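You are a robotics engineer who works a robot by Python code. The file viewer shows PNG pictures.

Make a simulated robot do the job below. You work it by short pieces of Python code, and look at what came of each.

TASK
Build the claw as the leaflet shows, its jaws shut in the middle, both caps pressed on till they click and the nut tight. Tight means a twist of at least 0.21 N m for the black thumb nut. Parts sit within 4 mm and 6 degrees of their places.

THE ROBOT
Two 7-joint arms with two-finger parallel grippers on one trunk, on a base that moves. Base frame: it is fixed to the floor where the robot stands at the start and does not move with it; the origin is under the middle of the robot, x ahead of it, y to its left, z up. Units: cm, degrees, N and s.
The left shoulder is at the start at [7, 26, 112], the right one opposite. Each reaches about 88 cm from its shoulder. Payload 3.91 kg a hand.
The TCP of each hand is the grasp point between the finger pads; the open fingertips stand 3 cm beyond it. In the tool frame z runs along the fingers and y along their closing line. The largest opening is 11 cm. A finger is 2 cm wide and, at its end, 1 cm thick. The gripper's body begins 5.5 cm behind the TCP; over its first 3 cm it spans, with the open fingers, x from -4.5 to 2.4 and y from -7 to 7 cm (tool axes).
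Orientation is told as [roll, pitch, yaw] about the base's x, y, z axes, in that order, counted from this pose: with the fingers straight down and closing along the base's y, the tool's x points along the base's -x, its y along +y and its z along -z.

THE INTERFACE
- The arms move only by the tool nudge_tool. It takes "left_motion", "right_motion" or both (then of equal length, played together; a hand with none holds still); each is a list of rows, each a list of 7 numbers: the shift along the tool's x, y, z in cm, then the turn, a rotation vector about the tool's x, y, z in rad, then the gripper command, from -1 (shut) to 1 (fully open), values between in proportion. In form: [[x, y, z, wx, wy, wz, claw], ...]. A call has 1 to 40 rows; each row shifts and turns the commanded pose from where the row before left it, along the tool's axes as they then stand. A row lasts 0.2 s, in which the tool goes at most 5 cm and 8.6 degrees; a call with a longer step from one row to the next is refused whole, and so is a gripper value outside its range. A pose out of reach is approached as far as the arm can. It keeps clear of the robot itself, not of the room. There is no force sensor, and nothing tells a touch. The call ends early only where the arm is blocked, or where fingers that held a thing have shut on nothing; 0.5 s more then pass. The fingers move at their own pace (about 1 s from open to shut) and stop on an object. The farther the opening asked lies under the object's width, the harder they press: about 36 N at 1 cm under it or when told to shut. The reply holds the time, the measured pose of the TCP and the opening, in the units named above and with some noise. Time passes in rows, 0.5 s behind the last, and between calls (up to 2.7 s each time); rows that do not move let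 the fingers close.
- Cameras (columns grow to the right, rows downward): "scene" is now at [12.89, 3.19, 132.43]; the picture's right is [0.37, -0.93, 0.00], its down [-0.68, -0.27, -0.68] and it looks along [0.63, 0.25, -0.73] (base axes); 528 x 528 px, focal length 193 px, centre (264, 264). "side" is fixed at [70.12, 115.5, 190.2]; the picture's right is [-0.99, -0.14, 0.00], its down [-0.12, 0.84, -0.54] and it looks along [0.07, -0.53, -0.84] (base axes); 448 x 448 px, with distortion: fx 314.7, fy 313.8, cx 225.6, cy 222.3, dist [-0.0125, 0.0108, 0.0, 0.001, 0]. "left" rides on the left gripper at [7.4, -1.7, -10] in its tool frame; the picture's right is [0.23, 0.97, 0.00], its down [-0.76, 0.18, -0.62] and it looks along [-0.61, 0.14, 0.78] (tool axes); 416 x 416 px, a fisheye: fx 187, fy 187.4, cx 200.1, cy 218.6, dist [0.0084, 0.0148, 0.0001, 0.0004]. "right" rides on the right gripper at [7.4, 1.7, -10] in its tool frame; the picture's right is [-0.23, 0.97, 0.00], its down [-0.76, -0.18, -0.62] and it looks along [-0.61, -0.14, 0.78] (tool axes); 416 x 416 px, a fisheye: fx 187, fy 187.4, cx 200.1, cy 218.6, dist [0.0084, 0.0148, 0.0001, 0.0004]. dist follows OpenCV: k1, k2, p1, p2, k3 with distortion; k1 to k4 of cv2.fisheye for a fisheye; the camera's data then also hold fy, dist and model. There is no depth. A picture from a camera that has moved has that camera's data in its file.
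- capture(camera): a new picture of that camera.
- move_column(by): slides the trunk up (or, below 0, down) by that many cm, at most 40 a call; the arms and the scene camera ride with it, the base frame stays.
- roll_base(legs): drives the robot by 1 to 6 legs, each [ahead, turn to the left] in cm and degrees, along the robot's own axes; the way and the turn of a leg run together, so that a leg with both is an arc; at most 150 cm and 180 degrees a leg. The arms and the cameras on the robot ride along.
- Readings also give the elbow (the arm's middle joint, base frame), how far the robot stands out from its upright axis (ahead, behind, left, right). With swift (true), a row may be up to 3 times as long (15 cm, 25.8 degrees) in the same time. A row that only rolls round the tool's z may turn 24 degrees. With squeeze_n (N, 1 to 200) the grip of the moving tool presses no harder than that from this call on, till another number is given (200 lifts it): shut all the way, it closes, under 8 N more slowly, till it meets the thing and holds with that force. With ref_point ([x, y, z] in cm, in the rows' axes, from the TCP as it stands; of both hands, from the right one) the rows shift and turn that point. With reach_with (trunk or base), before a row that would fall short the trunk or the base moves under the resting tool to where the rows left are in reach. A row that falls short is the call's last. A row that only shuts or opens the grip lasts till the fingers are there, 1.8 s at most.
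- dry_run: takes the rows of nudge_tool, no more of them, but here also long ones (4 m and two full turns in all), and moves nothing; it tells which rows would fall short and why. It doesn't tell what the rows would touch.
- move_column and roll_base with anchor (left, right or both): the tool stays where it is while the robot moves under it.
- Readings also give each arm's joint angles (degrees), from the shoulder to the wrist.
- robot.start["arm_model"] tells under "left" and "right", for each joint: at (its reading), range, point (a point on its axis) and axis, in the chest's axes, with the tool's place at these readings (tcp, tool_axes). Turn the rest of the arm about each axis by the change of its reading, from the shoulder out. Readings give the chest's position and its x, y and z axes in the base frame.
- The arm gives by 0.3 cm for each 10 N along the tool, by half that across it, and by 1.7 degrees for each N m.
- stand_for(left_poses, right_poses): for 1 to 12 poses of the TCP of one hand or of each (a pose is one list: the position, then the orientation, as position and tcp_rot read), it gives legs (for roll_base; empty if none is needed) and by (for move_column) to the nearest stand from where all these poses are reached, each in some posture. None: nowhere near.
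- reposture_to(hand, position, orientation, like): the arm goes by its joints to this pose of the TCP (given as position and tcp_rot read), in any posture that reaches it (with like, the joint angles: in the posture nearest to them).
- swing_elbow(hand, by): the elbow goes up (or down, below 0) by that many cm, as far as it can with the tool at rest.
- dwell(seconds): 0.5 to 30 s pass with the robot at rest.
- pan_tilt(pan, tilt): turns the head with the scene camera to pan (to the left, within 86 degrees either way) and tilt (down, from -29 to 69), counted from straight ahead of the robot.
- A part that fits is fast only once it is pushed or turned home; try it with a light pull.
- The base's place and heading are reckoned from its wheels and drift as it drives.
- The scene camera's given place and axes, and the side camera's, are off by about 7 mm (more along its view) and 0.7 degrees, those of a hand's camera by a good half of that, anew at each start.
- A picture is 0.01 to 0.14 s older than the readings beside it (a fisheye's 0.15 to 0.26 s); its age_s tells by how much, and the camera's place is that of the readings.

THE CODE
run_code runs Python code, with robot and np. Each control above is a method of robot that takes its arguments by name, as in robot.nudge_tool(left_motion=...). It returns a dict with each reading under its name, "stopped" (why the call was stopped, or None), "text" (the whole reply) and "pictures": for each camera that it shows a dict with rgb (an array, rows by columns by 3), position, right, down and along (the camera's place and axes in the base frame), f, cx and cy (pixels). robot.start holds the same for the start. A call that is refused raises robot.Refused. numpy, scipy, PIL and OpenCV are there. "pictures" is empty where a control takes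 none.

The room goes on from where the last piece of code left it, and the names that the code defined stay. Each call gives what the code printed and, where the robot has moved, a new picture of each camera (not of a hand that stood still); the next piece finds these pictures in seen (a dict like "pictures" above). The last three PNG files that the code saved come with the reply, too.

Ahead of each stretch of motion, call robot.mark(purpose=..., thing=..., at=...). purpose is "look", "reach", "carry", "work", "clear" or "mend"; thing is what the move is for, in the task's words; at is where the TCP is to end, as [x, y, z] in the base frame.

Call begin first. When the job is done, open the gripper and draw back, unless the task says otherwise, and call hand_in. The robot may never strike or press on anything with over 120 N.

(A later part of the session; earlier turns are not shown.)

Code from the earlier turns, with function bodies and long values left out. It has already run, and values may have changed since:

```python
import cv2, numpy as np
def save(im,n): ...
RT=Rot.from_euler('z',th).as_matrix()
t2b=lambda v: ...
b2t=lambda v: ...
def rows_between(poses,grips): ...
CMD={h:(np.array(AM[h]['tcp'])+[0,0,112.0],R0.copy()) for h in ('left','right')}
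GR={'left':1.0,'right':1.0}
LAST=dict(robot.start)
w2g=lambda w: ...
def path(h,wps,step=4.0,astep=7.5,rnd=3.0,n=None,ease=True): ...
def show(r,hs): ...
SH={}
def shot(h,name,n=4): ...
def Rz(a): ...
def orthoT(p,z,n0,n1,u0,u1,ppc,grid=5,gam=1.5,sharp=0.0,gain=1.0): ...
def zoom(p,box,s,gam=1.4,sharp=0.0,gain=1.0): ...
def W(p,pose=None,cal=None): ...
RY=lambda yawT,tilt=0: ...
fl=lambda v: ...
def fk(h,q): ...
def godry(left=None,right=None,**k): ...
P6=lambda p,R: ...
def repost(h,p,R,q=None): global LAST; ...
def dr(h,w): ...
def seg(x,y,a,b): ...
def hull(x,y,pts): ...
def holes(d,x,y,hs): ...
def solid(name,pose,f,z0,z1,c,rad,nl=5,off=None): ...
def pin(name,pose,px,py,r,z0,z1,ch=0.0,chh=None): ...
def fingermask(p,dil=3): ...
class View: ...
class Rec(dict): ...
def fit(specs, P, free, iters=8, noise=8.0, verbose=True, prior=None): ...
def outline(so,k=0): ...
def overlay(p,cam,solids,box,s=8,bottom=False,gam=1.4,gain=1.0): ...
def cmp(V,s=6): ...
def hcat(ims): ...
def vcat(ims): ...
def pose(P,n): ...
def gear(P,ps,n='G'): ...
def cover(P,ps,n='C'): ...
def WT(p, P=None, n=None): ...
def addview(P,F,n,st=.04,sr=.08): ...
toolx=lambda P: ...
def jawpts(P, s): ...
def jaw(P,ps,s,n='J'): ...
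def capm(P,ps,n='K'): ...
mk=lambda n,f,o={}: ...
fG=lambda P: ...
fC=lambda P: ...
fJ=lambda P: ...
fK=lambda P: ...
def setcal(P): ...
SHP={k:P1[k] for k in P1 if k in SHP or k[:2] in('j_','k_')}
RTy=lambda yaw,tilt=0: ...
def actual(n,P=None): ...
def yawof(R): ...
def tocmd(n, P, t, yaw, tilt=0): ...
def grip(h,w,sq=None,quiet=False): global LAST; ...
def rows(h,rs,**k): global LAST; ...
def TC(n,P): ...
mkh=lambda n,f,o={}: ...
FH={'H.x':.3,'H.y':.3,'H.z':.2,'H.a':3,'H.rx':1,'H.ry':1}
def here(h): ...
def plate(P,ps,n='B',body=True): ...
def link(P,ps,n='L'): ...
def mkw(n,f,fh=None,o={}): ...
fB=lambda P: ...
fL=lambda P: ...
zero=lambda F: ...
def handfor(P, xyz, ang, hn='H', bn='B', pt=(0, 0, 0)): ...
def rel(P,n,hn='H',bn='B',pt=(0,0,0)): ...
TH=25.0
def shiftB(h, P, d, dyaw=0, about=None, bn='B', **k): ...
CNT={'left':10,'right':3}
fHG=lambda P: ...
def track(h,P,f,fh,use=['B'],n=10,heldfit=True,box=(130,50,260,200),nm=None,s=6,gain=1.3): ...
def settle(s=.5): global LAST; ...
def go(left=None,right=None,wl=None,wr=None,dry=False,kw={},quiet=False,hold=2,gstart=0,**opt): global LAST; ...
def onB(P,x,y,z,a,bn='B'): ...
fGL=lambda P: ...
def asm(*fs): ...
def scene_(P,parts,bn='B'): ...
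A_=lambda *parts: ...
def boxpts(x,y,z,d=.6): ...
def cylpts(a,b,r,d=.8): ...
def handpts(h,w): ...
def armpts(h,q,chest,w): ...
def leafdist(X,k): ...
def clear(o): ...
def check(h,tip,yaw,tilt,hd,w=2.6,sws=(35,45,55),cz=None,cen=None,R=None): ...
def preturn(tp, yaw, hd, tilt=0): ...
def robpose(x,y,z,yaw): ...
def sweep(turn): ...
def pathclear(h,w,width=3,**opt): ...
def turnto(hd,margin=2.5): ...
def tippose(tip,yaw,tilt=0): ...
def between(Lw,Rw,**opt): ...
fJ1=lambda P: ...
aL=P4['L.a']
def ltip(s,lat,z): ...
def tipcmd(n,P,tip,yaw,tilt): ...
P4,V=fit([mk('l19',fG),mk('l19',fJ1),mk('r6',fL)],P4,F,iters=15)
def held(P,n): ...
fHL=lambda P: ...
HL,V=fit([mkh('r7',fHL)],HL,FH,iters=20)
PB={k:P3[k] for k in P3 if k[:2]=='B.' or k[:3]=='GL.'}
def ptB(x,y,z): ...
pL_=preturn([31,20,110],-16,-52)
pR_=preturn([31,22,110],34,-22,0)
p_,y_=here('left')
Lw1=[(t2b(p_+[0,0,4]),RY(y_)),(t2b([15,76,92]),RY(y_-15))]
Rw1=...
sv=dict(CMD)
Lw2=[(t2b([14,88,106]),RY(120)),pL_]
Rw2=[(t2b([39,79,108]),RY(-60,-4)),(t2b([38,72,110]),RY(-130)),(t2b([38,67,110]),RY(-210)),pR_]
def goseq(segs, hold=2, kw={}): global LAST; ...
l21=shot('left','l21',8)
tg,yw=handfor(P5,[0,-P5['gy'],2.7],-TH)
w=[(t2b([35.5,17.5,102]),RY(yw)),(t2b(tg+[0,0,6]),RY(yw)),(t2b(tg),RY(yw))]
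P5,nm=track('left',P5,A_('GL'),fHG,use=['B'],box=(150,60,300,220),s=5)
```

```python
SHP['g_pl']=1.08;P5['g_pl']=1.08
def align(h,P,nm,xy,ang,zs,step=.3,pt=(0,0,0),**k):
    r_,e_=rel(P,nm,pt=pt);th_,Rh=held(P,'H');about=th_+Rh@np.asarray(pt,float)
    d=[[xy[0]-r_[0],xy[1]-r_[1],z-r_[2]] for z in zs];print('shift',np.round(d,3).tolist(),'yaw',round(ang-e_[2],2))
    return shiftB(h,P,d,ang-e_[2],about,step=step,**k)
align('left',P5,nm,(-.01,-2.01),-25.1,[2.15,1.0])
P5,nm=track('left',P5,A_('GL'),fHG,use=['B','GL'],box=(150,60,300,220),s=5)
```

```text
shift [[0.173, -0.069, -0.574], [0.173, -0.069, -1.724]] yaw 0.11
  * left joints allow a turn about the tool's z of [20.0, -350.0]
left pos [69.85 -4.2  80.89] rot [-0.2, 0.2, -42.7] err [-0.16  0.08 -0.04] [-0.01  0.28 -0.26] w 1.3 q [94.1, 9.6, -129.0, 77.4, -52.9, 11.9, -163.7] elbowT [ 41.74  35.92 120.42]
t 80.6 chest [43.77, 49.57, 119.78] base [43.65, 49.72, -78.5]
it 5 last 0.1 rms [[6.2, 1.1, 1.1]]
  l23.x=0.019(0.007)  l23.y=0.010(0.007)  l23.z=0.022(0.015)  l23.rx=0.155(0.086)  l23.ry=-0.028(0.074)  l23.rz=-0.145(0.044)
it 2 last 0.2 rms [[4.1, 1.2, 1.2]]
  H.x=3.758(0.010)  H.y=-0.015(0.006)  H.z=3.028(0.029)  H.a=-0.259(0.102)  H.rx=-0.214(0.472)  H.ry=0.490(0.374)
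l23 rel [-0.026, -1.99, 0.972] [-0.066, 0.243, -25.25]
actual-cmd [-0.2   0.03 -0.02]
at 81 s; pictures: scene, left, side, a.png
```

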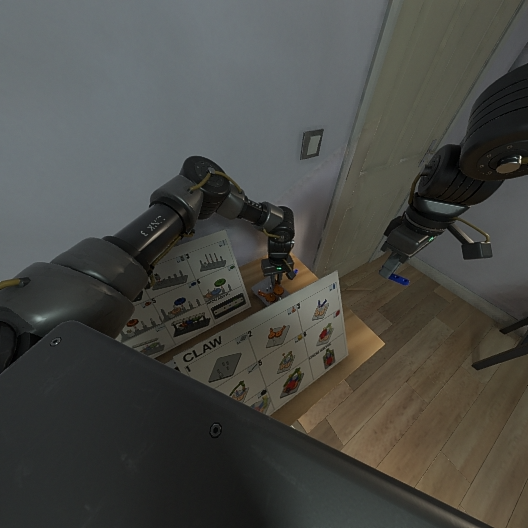

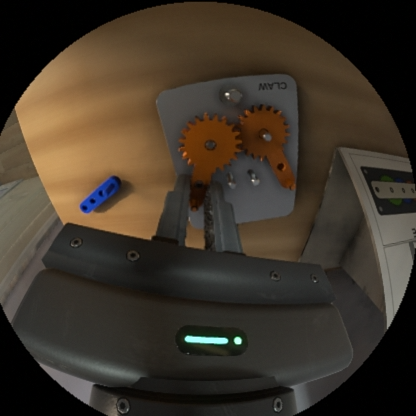

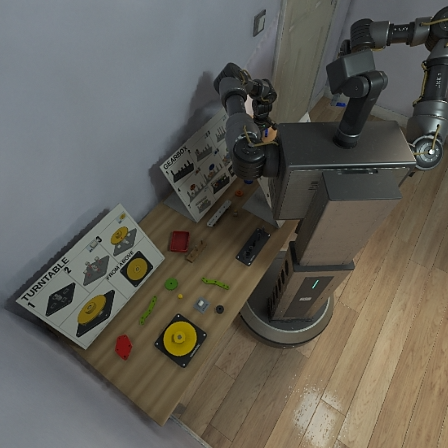

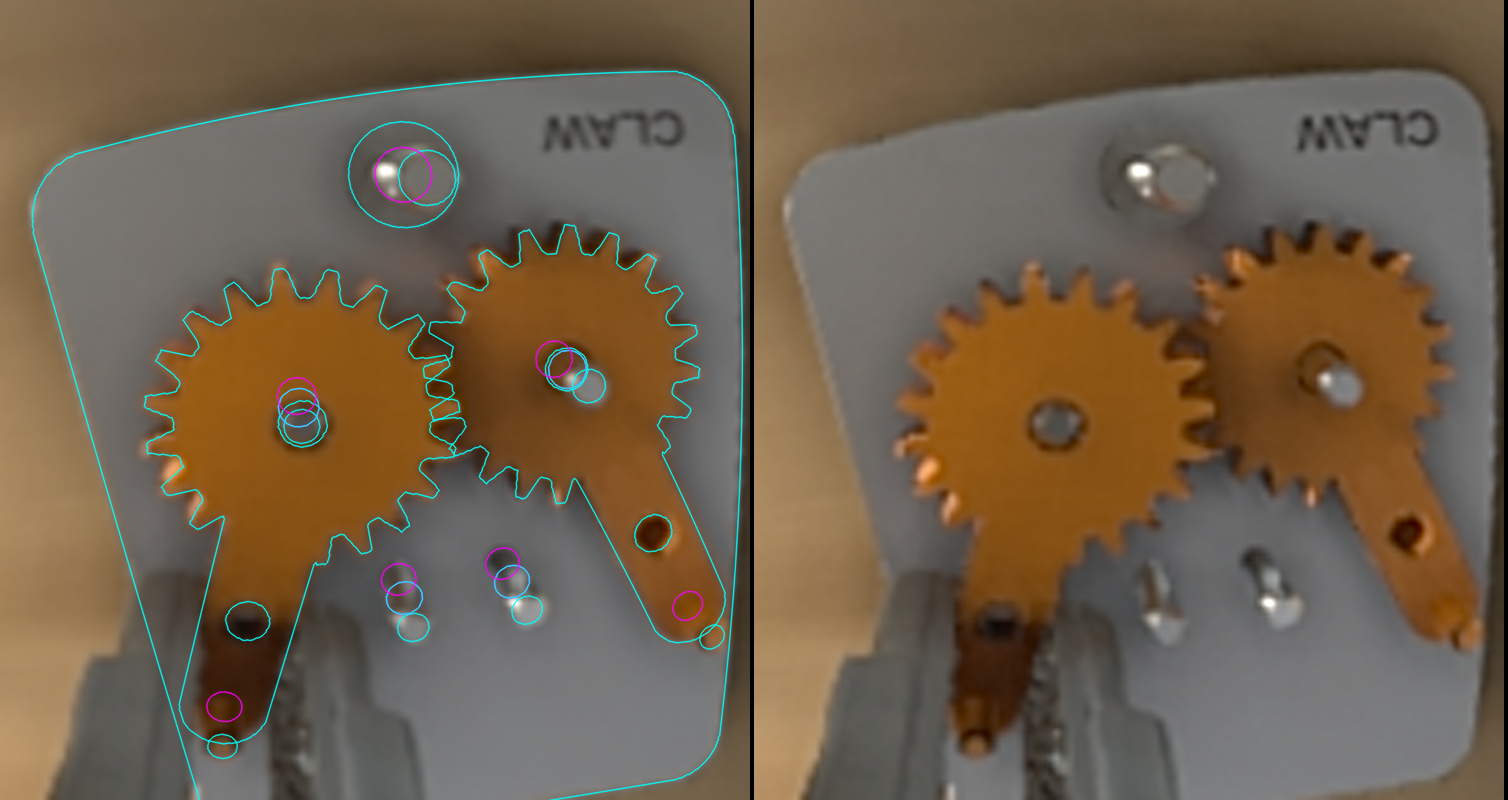

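```python
align('left',P5,nm,(-.01,-2.01),-25.1,[.85,.04],step=.3)
P5,nm=track('left',P5,A_('GL'),fHG,use=['B','GL'],box=(150,60,310,220),s=5)
```

```text
shift [[0.016, -0.02, -0.122], [0.016, -0.02, -0.932]] yaw 0.15
  * left joints allow a turn about the tool's z of [20.0, -350.0]
left pos [69.89 -4.26 80.03] rot [-0.1, 0.3, -42.2] err [-0.14  0.04  0.03] [0.13 0.29 0.09] w 1.3 q [93.1, 9.3, -129.2, 76.5, -52.4, 11.5, -163.6] elbowT [ 41.69  35.75 120.  ]
t 82.1 chest [43.76, 49.6, 119.79] base [43.65, 49.72, -78.5]
it 7 last 0.3 rms [[6.4, 1.1, 1.1]]
  l24.x=-0.039(0.005)  l24.y=0.117(0.006)  l24.z=0.009(0.013)  l24.rx=0.080(0.079)  l24.ry=-0.008(0.067)  l24.rz=-0.100(0.037)
it 2 last 0.3 rms [[5.8, 1.7, 1.6]]
  H.x=3.762(0.010)  H.y=-0.022(0.006)  H.z=3.023(0.027)  H.a=-0.318(0.099)  H.rx=-0.822(0.445)  H.ry=0.676(0.360)
l24 rel [-0.015, -2.003, 0.136] [-0.021, 0.245, -24.708]
actual-cmd [-0.2   0.06  0.08]
at 82 s; pictures: scene, left, side, a.png
```

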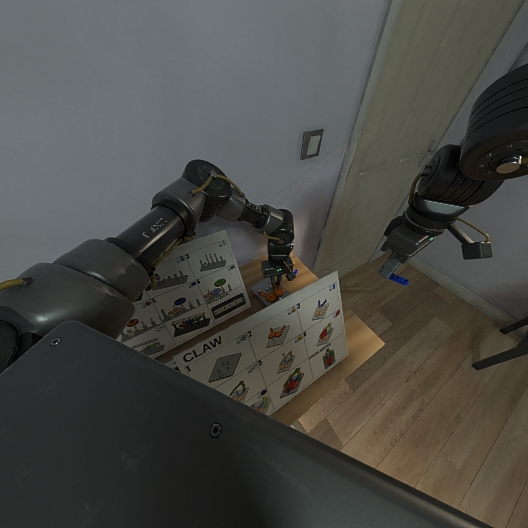

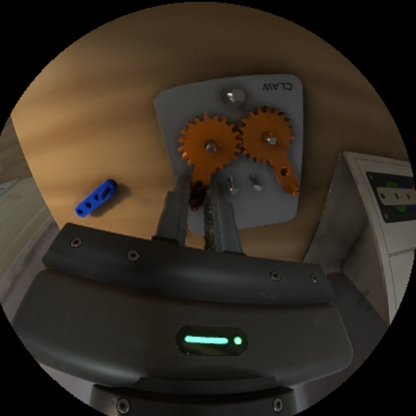

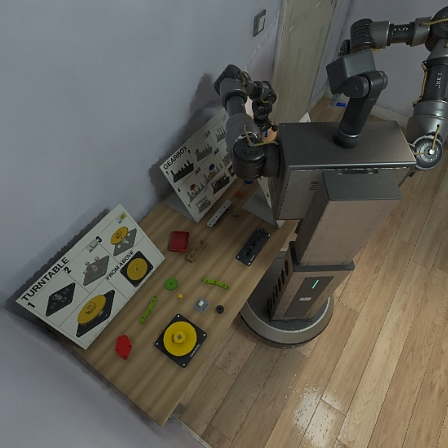

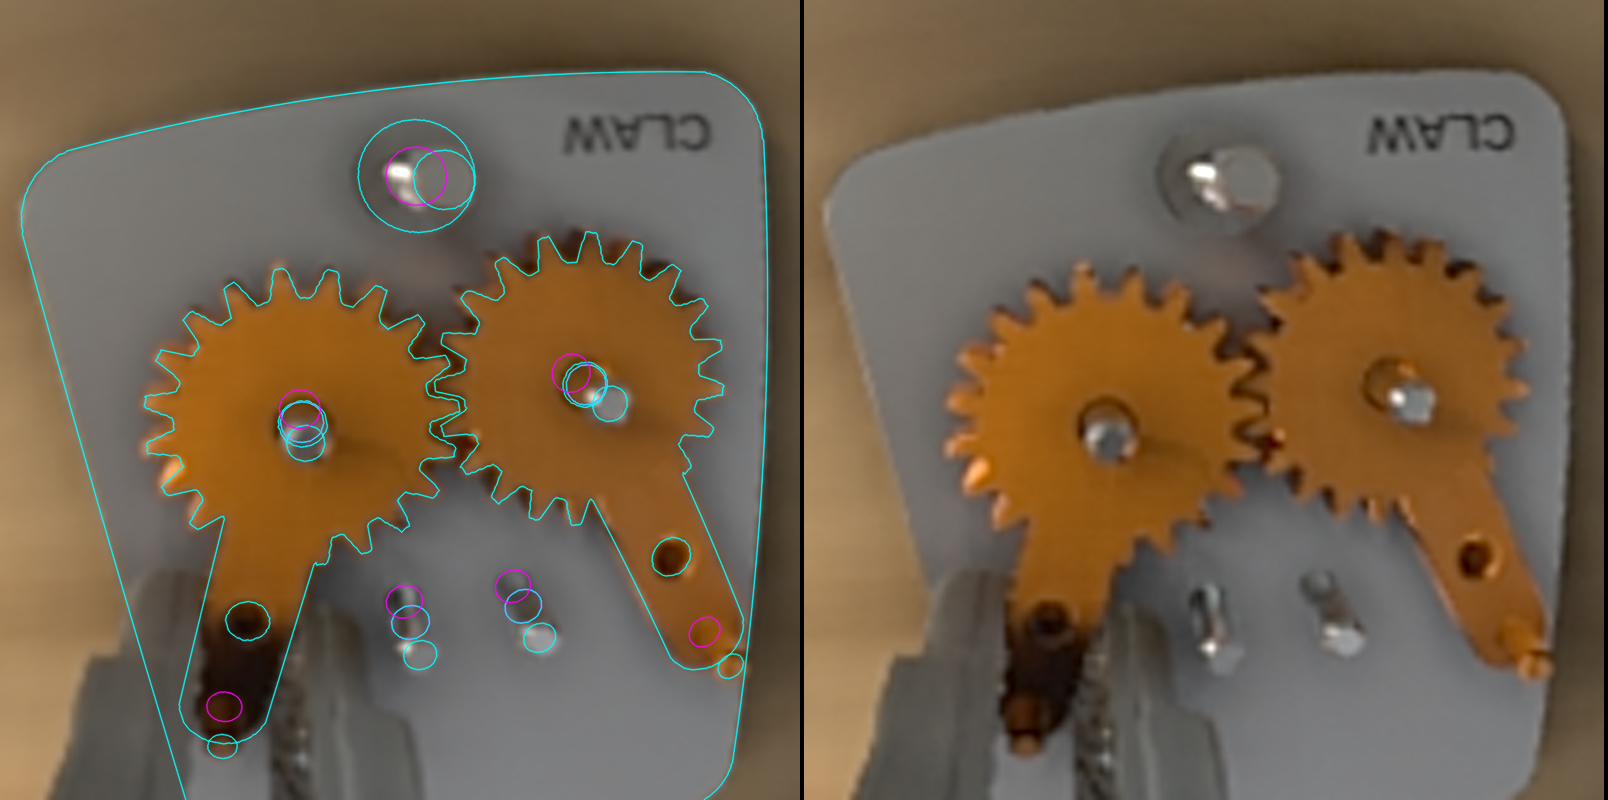

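```python
th_,Rh=held(P5,'H')
robot.mark(purpose='work',thing='claw base plate, away from the leaflet',at=fl(CMD['left'][0]+RT@Rz(9)@[0,-2.5,0]))
shiftB('left',P5,[0,-.35,0],.6,th_,step=.25)
def platefit(h,P,f,fh,use,guess={},free={},box=(150,60,310,220),s=5,nm=None,n=10):
    if nm is None: CNT[h]+=1;nm=h[0]+str(CNT[h]);shot(h,nm,n)
    P={**P,**guess};F={'B.x':.5,'B.y':.5,'B.a':3,'B.z':.1,**free};addview(P,F,nm,.001,.1)
    s_=mkw(nm,f,fh,dict(use=use));P,V=fit([s_],P,F,iters=25)
    save(hcat([overlay(SH[nm],*s_[1](P),box,s,gain=1.3),zoom(SH[nm],box,s,sharp=.5,gain=1.3)]),'a.png')
    if fh: print(nm,'rel',*[np.round(x,3).tolist() for x in rel(P,nm)])
    return P,nm
P5b,nm=platefit('left',P5,A_('GL'),fHG,['B','GL'],{'B.y':P5['B.y']-.2,'B.x':P5['B.x']+.03},{'GL.a':3})
Q,_=fit([mkw(nm,A_('GL'),fHG,dict(use=['H']))],P5b,FH,iters=15)
```

```text
* left joints allow a turn about the tool's z of [20.0, -350.0]
left pos [69.7  -4.44 80.15] rot [0.1, 0.2, -41.8] err [-0.25  0.16  0.15] [ 0.21  0.08 -0.11] w 1.3 q [92.9, 8.8, -129.3, 75.5, -52.7, 12.1, -163.6] elbowT [ 41.42  35.53 120.02]
t 83.4 chest [43.69, 49.68, 119.88] base [43.65, 49.72, -78.5]
it 8 last 0.2 rms [[6.3, 1.2, 1.2]]
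  B.x=34.155(0.007)  B.y=18.882(0.008)  B.a=9.959(0.106)  B.z=76.918(0.012)  GL.a=24.966(0.089)  l25.x=0.000(0.001)  l25.y=0.000(0.001)  l25.z=-0.000(0.001)  l25.rx=0.062(0.061)  l25.ry=-0.012(0.067)  l25.rz=0.010(0.093)
l25 rel [-0.023, -2.013, 0.15] [0.155, 0.227, -25.163]
it 3 last 0.3 rms [[5.1, 1.6, 1.6]]
  H.x=3.756(0.010)  H.y=-0.014(0.006)  H.z=3.039(0.026)  H.a=-0.365(0.099)  H.rx=-0.529(0.468)  H.ry=0.477(0.367)
at 83 s; pictures: scene, side, a.png
```

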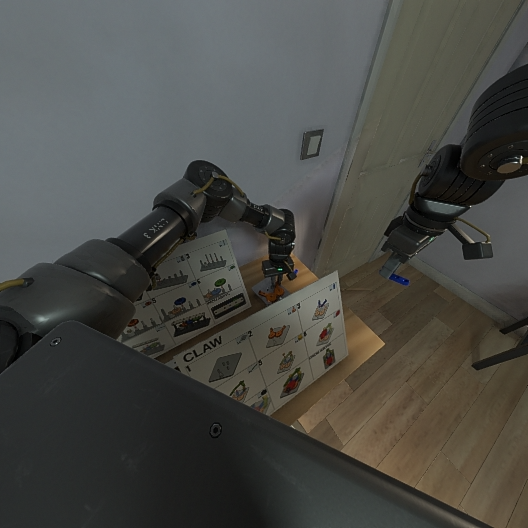

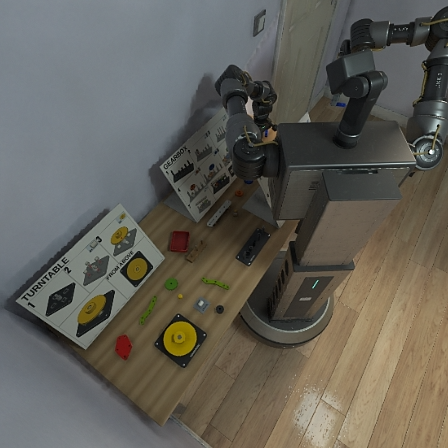

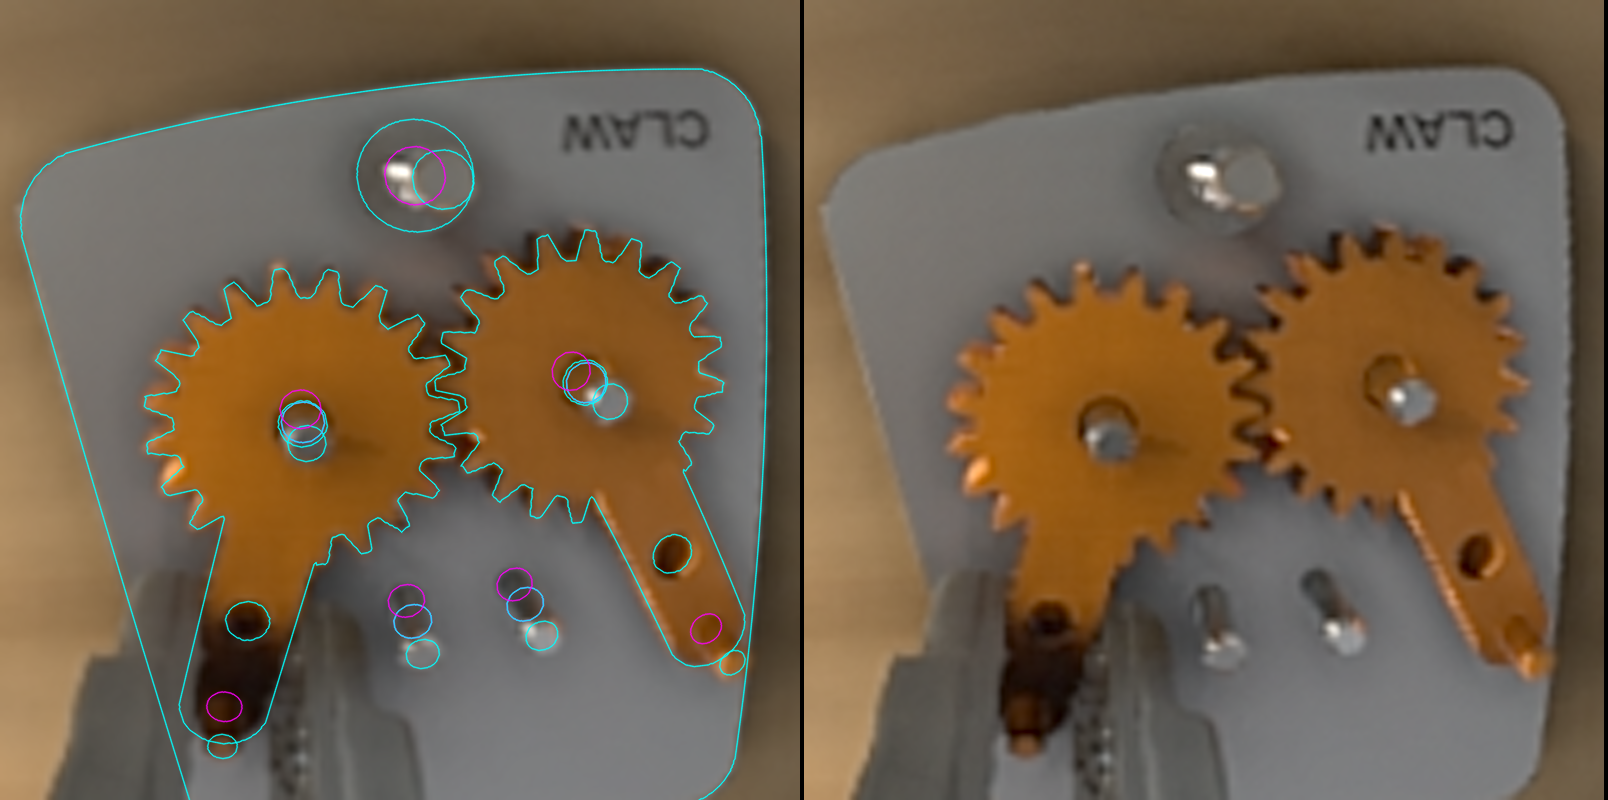

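```python
shiftB('left',P5b,[0,-2.4,-.04],5.9,th_,step=.5)
P5c,nm=platefit('left',P5b,A_('GL'),fHG,['B','GL'],{'B.y':P5b['B.y']-2.4,'B.x':P5b['B.x']+.22,'B.a':P5b['B.a']+5.9},{'GL.a':3})
Q,_=fit([mkw(nm,A_('GL'),fHG,dict(use=['H']))],P5c,FH,iters=15)
```

```text
* left joints allow a turn about the tool's z of [20.0, -350.0]
left pos [69.32 -6.36 80.11] rot [0.3, 0.3, -35.9] err [-0.18  0.24  0.15] [ 0.42  0.07 -0.11] w 1.3 q [91.7, 6.4, -128.8, 68.5, -54.0, 15.3, -161.0] elbowT [ 40.04  34.48 119.16]
t 85.1 chest [43.67, 49.67, 119.89] base [43.65, 49.72, -78.5]
it 6 last 0.2 rms [[6.5, 1.3, 1.2]]
  B.x=34.344(0.007)  B.y=16.577(0.009)  B.a=16.247(0.108)  B.z=76.896(0.012)  GL.a=24.763(0.094)  l26.x=0.000(0.001)  l26.y=0.000(0.001)  l26.z=0.000(0.001)  l26.rx=0.079(0.063)  l26.ry=0.043(0.067)  l26.rz=0.002(0.093)
l26 rel [-0.033, -2.034, 0.187] [0.3, 0.39, -25.601]
it 4 last 0.3 rms [[6.6, 2.0, 2.0]]
  H.x=3.775(0.008)  H.y=-0.019(0.005)  H.z=2.995(0.023)  H.a=-0.548(0.084)  H.rx=-0.484(0.397)  H.ry=0.789(0.311)
at 85 s; pictures: scene, left, side, a.png
```

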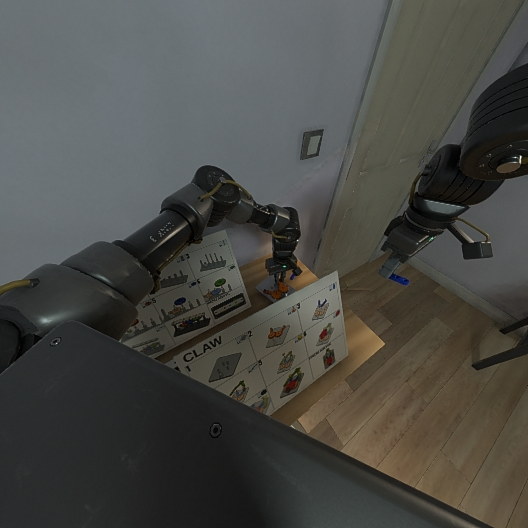

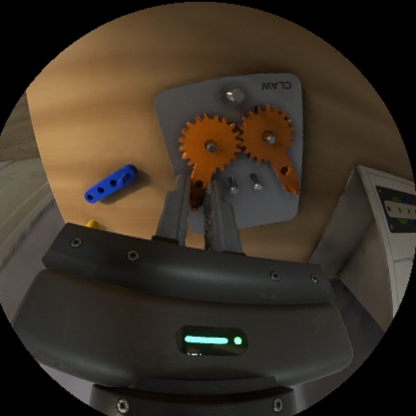

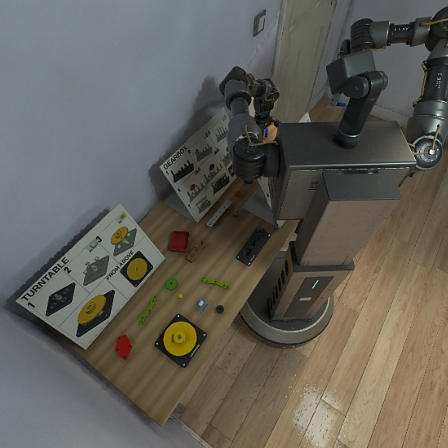

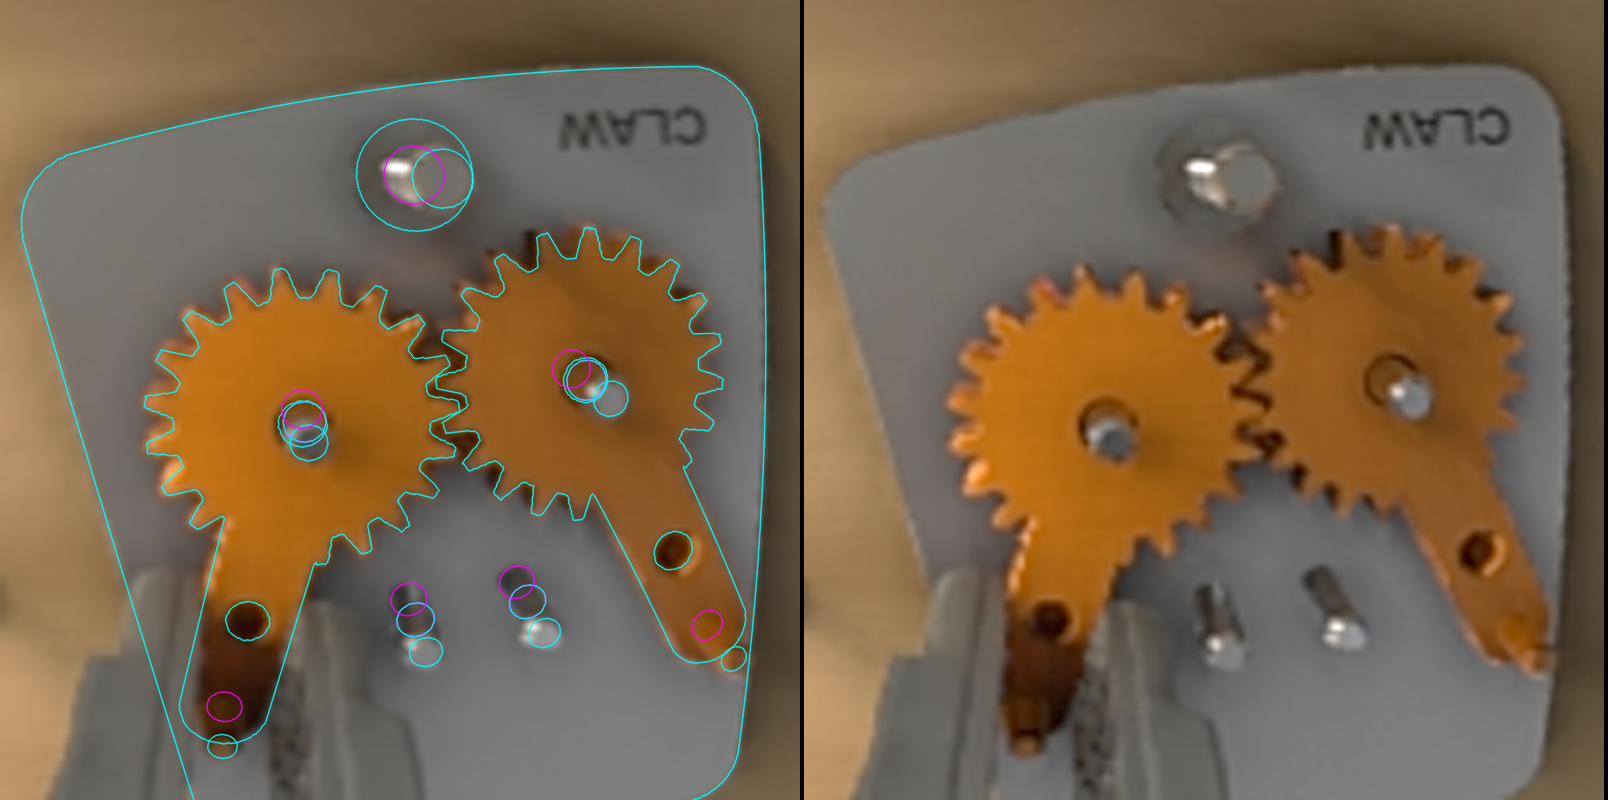

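```python
PB={k:P5c[k] for k in P5c if k[:2]=='B.' or k[:3]=='GL.'};PB.update({'GR.a':-25.1,'GR.x':0,'GR.y':0,'GR.z':0,'GL.x':0,'GL.y':0,'GL.z':0})
for hd in (45,52,60):
    print('L green2',hd);check('left',[24.65,109,76.3],109.2,0,hd,3,(32,45))
    print('R green1');check('right',[9.3,87.5,76.3],10.9,0,hd,3,(35,48))
for hd in (-45,-50): print('L left jaw',hd);check('left',ptB(6,3.45,.75),-2,0,hd,1.4,(32,45))
for hd in (-22,): print('R right jaw',hd);check('right',ptB(6,-3.45,.75),34.3,0,hd,1.4,(32,45))
p0,R_=CMD['left'];c=p0+R_@th_
robot.mark(purpose='clear',thing='orange gear arm',at=fl(t2b([31,20,110])))
goseq([dict(left=[(c+Rz(.7)@(p0-c)+[0,0,-.12],Rz(.7)@R_)],n=1),dict(left=[(c+Rz(.7)@(p0-c)+[0,0,-.12],Rz(.7)@R_)],n=3,wl=1.85)],hold=0)
P5d,nm=platefit('left',{**P5c,**PB},A_('GL','GR'),None,None,{},{'GL.a':3,'GR.a':3,'GR.z':.1})
```

```text
L green2 45
   sw 32 mg 15 [  89    3 -132   54  -53   22 -147] fing:5.3t body:6.0t flange:10.8t cam:8.3t j6:12.8t j5:18.4t fore:24.5t elb:26.9w up:30.3w
   sw 45 mg 10 [  83    5 -112   46  -68   10 -162] fing:5.3t body:6.0t flange:10.8t cam:8.3t j6:12.8t j5:17.6t fore:23.4t elb:27.8w up:30.1w
R green1
   sw 35 mg -6 [  98  -29 -134   87  -43    9 -119] fing:23.3t body:8.6t flange:13.5t cam:12.1t j6:18.4t j5:25.1t fore:24.9c elb:22.9c up:12.1c
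   sw 48 mg -1 [  91  -24 -123   85  -57    3 -126] fing:23.3t body:8.5t flange:13.4t cam:12.1t j6:18.4t j5:25.6t fore:23.1c elb:20.4c up:11.0c
L green2 52
   sw 32 none
   sw 45 mg 5 [ 71  -9 -34   7 -65 -58 140] fing:5.3t body:6.0t flange:10.8t cam:8.3t j6:13.0t j5:19.7w fore:22.6t elb:26.2t up:28.4t
R green1
   sw 35 mg 0 [  99  -23 -135   94  -41    5 -113] fing:23.3t body:8.6t flange:13.5t cam:12.1t j6:18.4t j5:25.5t fore:27.0c elb:23.9w up:11.8c
   sw 48 mg 6 [  92  -17 -124   92  -55    0 -120] fing:23.3t body:8.6t flange:13.5t cam:12.1t j6:18.4t j5:25.9t fore:23.9g elb:21.0w up:11.4c
L green2 60
   sw 32 none
   sw 45 mg 3 [ 68 -20 -15   6 -23 -74  96] fing:5.3t body:6.0t flange:10.8t cam:8.3t j6:13.7t j5:18.4t fore:20.9t elb:27.0t up:27.6t
R green1
   sw 35 mg 7 [ 100  -16 -136  102  -40    0 -107] fing:23.3t body:8.6t flange:13.5t cam:12.1t j6:18.4t j5:25.9t fore:27.5w elb:23.1w up:11.7c
   sw 48 mg 13 [  92  -10 -125  101  -54   -4 -113] fing:23.3t body:8.5t flange:13.4t cam:12.1t j6:18.4t j5:25.6t fore:24.1t elb:19.8w up:11.5c
L left jaw -45
   sw 32 mg 7 [  99    3 -140   82  -42   14 -146] fing:5.1g body:1.8g flange:4.7g cam:9.6g j6:5.4g j5:9.6g fore:8.9g elb:7.2w up:11.0w
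   sw 45 mg 18 [  92    8 -125   80  -56    8 -154] fing:5.1g body:1.8g flange:4.7g cam:9.6g j6:5.5g j5:8.9g fore:8.0g elb:5.8w up:9.3w
L left jaw -50
   sw 32 mg 5 [ 100   10 -142   89  -40   11 -143] fing:5.1g body:1.8g flange:4.7g cam:9.6g j6:5.4g j5:9.6g fore:8.7g elb:5.6w up:9.5w
   sw 45 mg 20 [  94   15 -127   87  -54    6 -150] fing:5.1g body:1.8g flange:4.7g cam:9.6g j6:5.4g j5:9.1g fore:6.7w elb:3.9w up:7.6w
R right jaw -22
   sw 32 mg 9 [  95    6 -138   70  -46   20  104] fing:11.6g body:8.0g flange:10.8g cam:13.4t j6:10.1w j5:11.3w fore:11.2c elb:10.8c up:12.7c
   sw 45 mg 24 [  89   10 -122   66  -60   12   93] fing:11.6g body:8.0g flange:10.8g cam:13.4t j6:10.0g j5:10.5w fore:9.4c elb:7.6c up:9.8c
  * left joints allow a turn about the tool's z of [20.0, -350.0]
left pos [69.34 -6.43 79.89] rot [-0.3, 0.5, -34.9] err [-0.18  0.13  0.05] [0.04 0.58 0.19] w 1.82 q [91.4, 6.6, -128.5, 68.4, -53.7, 14.9, -160.2] elbowT [ 40.49  34.46 118.78]
t 86.2 chest [43.76, 49.66, 119.78] base [43.65, 49.71, -78.5]
it 6 last 0.2 rms [[6.6, 1.3, 1.3]]
  B.x=34.340(0.006)  B.y=16.519(0.008)  B.a=16.964(0.103)  B.z=76.853(0.010)  GL.a=24.953(0.094)  GR.a=-26.001(0.080)  GR.z=0.012(0.015)  l27.x=0.000(0.001)  l27.y=0.000(0.001)  l27.z=0.000(0.001)  l27.rx=0.084(0.060)  l27.ry=0.104(0.062)  l27.rz=0.017(0.093)
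at 86 s; pictures: scene, left, side, a.png
```

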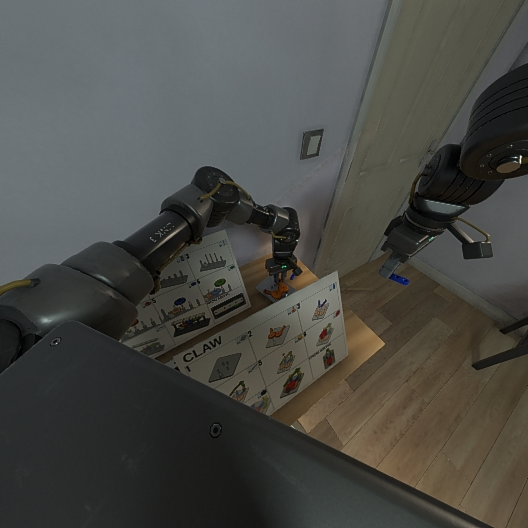

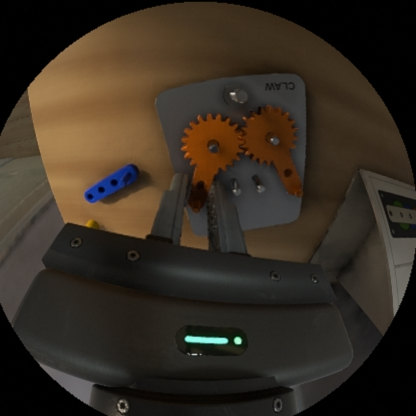

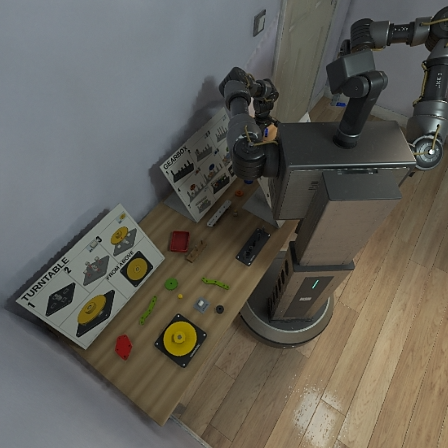

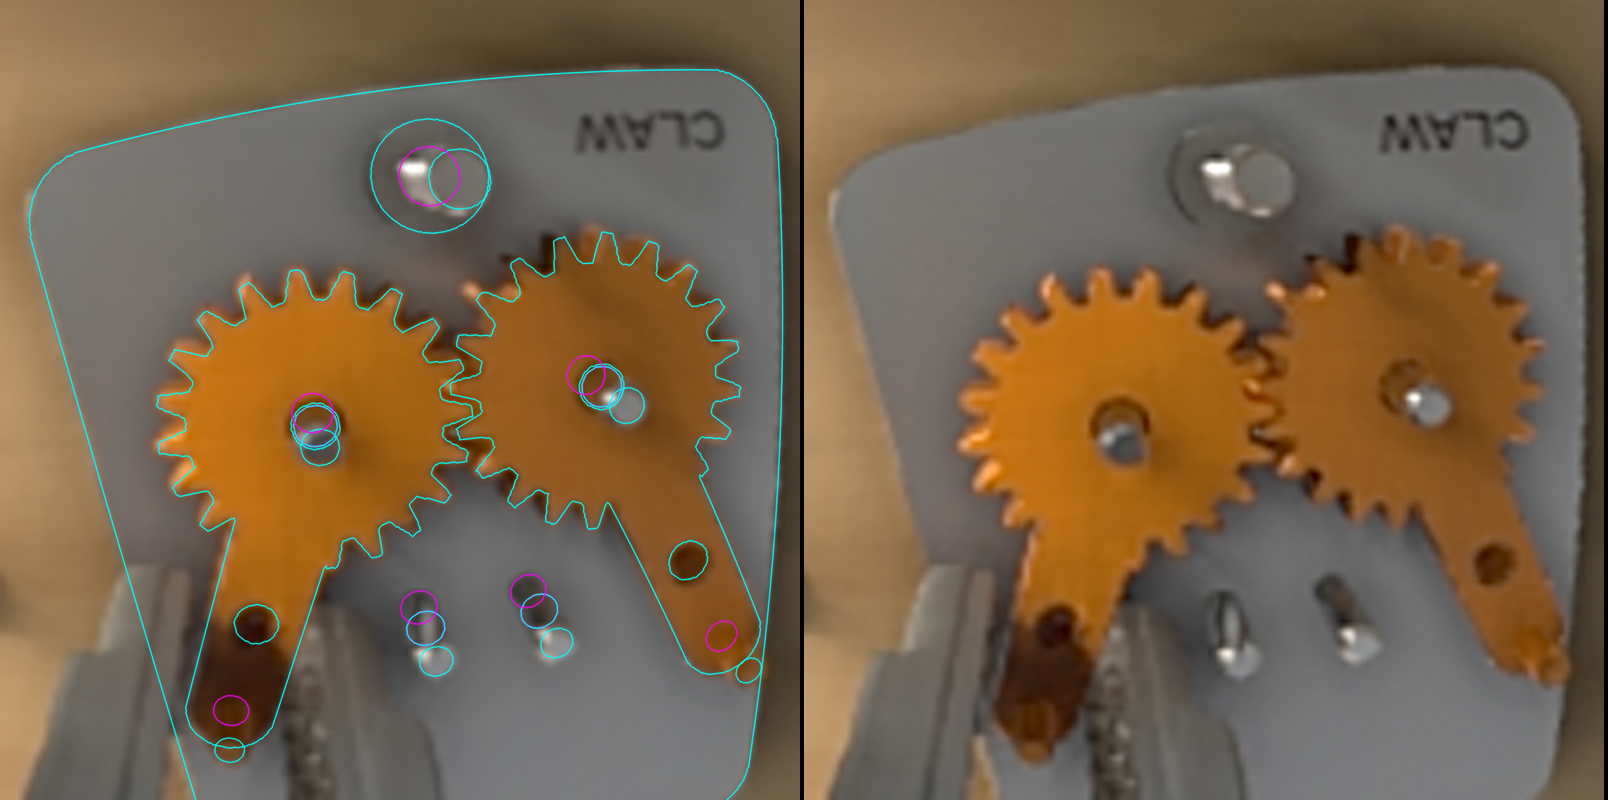

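```python
PB.update({k:P5d[k] for k in('B.x','B.y','B.a','GL.a','GR.a')});PB['B.z']=76.88
p0,R_=CMD['left'];p1=p0+R_@[0,.1,-.4];pL_=preturn([17.5,97,110],109,40)
L1=[(p1,R_),(p1+[0,0,2.6],R_)];L2=[(p1+[0,0,14],R_),(t2b([34,21,106]),RY(5)),pL_];print(b2t(pL_[0]),pathclear('left',L1+L2,3,rnd=5))
goseq([dict(left=L1,n=3,rnd=.2),dict(left=L2,wl=3,step=4.6,rnd=5)],hold=0)
robot.mark(purpose='carry',thing='blue link',at=fl(t2b(ptB(6.3,2.25,5.5))))
turnto(-22)
r9=shot('right','r9',8);CNT['right']=9
save(orthoT(W(r9),77.2,22,52,0,36,28,5),'a.png')
```

```text
[ 34.17  24.25 110.  ] fing:11.7g body:9.1t flange:12.0g cam:9.2c j6:11.0g j5:11.8w
  * left joints allow a turn about the tool's z of [60.0, -290.0]
left pos [ 69.72   5.   110.07] rot [-0.1, 0.0, -9.7] err [-0.2   0.19  0.07] [-0.1   0.02 -0.1 ] w 2.99 q [127.4, 22.0, -113.6, 108.5, -70.8, 29.8, -116.7] elbowT [ 42.77  47.   140.91]
t 89.1 chest [43.73, 49.61, 119.82] base [43.65, 49.71, -78.5]
left fing:5.9g body:7.6w flange:10.1w cam:14.2w j6:8.8w j5:11.2w fore:8.5w elb:4.9w up:8.9w
right fing:4.5c body:13.0c flange:17.9c cam:16.5c j6:19.4w j5:22.0w fore:26.1w elb:31.4c up:27.2c
left pos [ 88.66  24.04 109.96] rot [0.0, 0.1, 20.2] err [-0.18  0.04 -0.11] [-0.03  0.09 -0.33] w 2.99 q [127.2, 22.0, -113.6, 108.5, -70.8, 29.8, -116.8] elbowT [ 38.56  74.1  140.69]
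right pos [ 66.05   4.34 109.97] rot [0.2, 0.0, 7.7] err [-0.11  0.   -0.1 ] [0.2  0.03 0.21] w 1.28 q [127.3, 17.4, -113.2, 106.9, -68.8, 30.8, 121.8] elbowT [ 12.12   6.72 141.58]
t 91.2 chest [43.7, 49.6, 119.89] base [43.85, 49.66, -48.2]
[[0.6631, -0.7485, -0.0003], [0.7485, 0.6631, 0.0005], [-0.0002, -0.0006, 1.0]] -48.46210183992753 T [ -9.38  52.48 119.89] -21.762101839927528
at 91 s; pictures: scene, right, left, side, a.png
```

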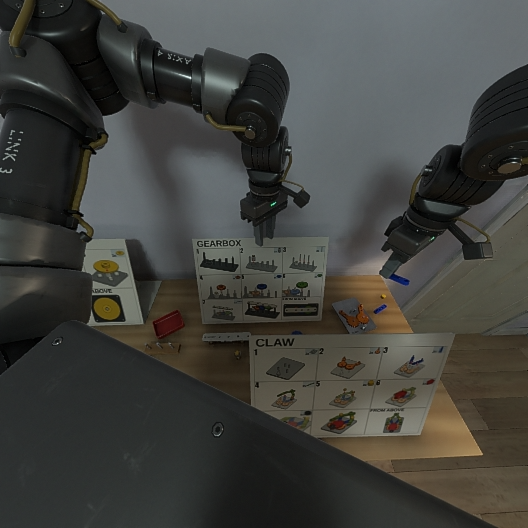

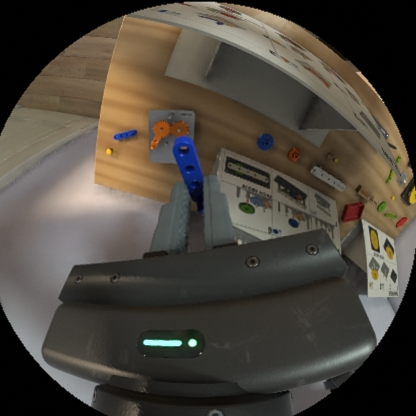

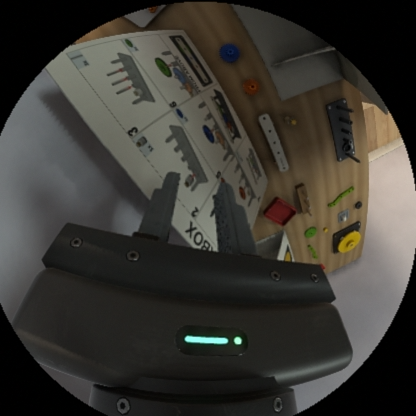

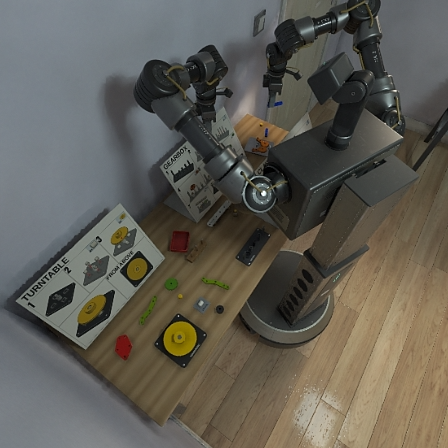

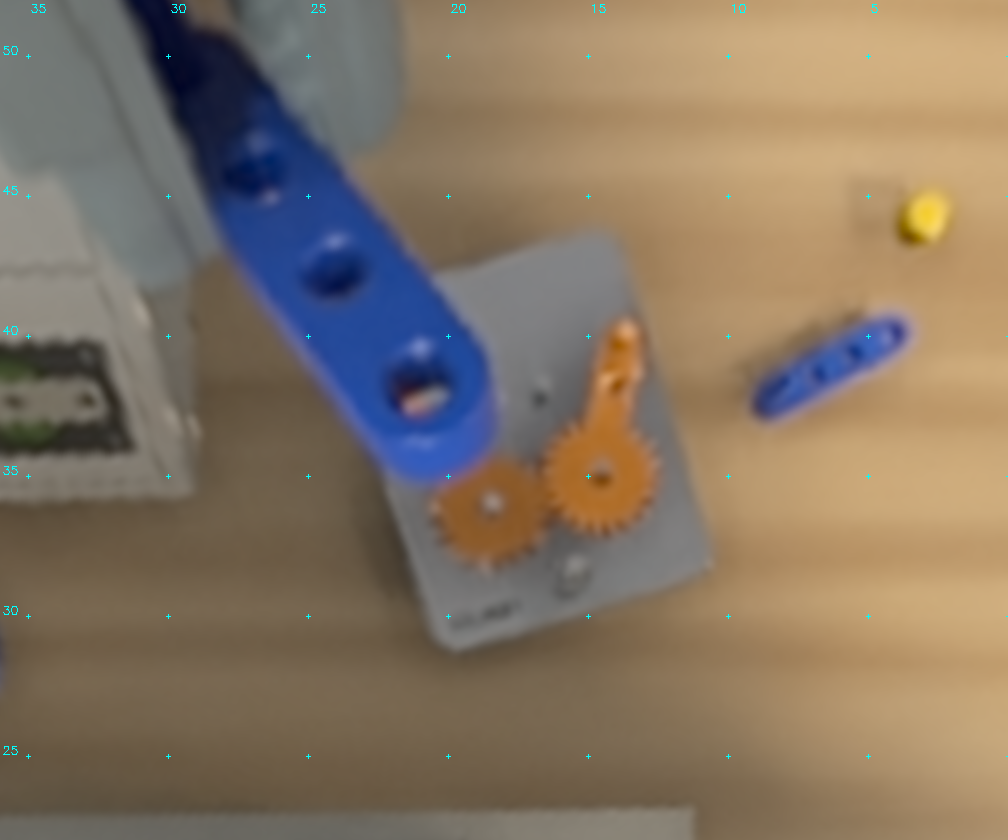

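```python
def handfor(P,xyz,ang,hn='H',bn='B',pt=(0,0,0)):
    tb,Rb=pose(P,bn);X=tb+Rb@np.asarray(xyz,float);yaw=P[bn+'.a']+ang-P[hn+'.a'];th_,Rh=held(P,hn)
    return X-RTy(yaw,P.get(hn+'.tilt',0))@(th_+Rh@np.asarray(pt,float)),yaw
P6={**SHP,**PB,'H.x':3.99,'H.y':.01,'H.z':2.19,'H.a':-.08,'H.rx':0,'H.ry':0,'H.tilt':-17}
P6,_=platefit('right',P6,A_('GL','GR'),fHL,['B','G'],nm='r9',box=(140,100,210,170),s=8)
P6['B.z']=76.88
tg,yw=handfor(P6,[P6['lx'],P6['ly'],2.8],25)
w=[(t2b([36.5,21,102]),RY(yw-3,-6)),(t2b(tg+[0,0,6]),RY(yw,-17)),(t2b(tg),RY(yw,-17))]
print(pathclear('right',w,1.3,rnd=5))
robot.mark(purpose='carry',thing='blue link',at=fl(w[-1][0]))
godry(right=w,rnd=5)
P6,nm=track('right',P6,A_('GL','GR'),fHL,use=['B','G'],box=(90,40,250,220),s=5)
Q,_=fit([mkw(nm,A_('GL','GR'),fHL,dict(use=['G']))],P6,{'GL.a':3,'GL.x':.1,'GL.y':.1,'GR.a':3,'GR.x':.1,'GR.y':.1})
```

```text
it 4 last 0.2 rms [[4.0, 0.9, 1.2]]
  B.x=34.308(0.046)  B.y=16.594(0.036)  B.a=16.478(0.189)  B.z=76.916(0.067)  r9.x=-0.000(0.001)  r9.y=0.000(0.001)  r9.z=-0.000(0.001)  r9.rx=0.119(0.060)  r9.ry=0.032(0.073)  r9.rz=-0.008(0.098)
r9 rel [-5.451, 5.01, 30.924] [0.252, 16.946, 17.878]
fing:6.0g body:5.7g flange:8.9g cam:7.8c j6:10.3g j5:9.8c
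  * right joints allow a turn about the tool's z of [80.0, -280.0]
right pos [73.   -0.88 82.89] rot [0.1, -17.2, 15.0] err [-0.17  0.13 -0.05] [ 0.14 -0.17  0.17] w 1.28 q [93.4, 19.4, -123.0, 90.3, -41.0, 0.9, 97.9] elbowT [ 17.84   2.86 120.31]
t 93.5 chest [43.73, 49.5, 119.99] base [43.85, 49.66, -48.2]
it 9 last 0.3 rms [[6.0, 1.2, 1.3]]
  r10.x=-0.085(0.005)  r10.y=-0.107(0.006)  r10.z=-0.023(0.007)  r10.rx=0.236(0.057)  r10.ry=-0.282(0.049)  r10.rz=-0.248(0.023)
it 3 last 0.1 rms [[4.9, 0.9, 1.9]]
  H.x=3.942(0.019)  H.y=-0.025(0.013)  H.z=2.384(0.058)  H.a=-0.170(0.196)  H.rx=-0.277(0.516)  H.ry=-0.712(0.400)
r10 rel [3.087, 0.855, 2.668] [0.073, -0.574, 24.892]
actual-cmd [-0.3  -0.15 -0.1 ]
it 2 last 0.1 rms [[6.9, 1.5, 1.6]]
  GL.a=24.944(0.069)  GL.x=0.002(0.003)  GL.y=0.002(0.003)  GR.a=-26.010(0.037)  GR.x=0.001(0.002)  GR.y=0.002(0.002)
at 93 s; pictures: scene, right, side, a.png
```

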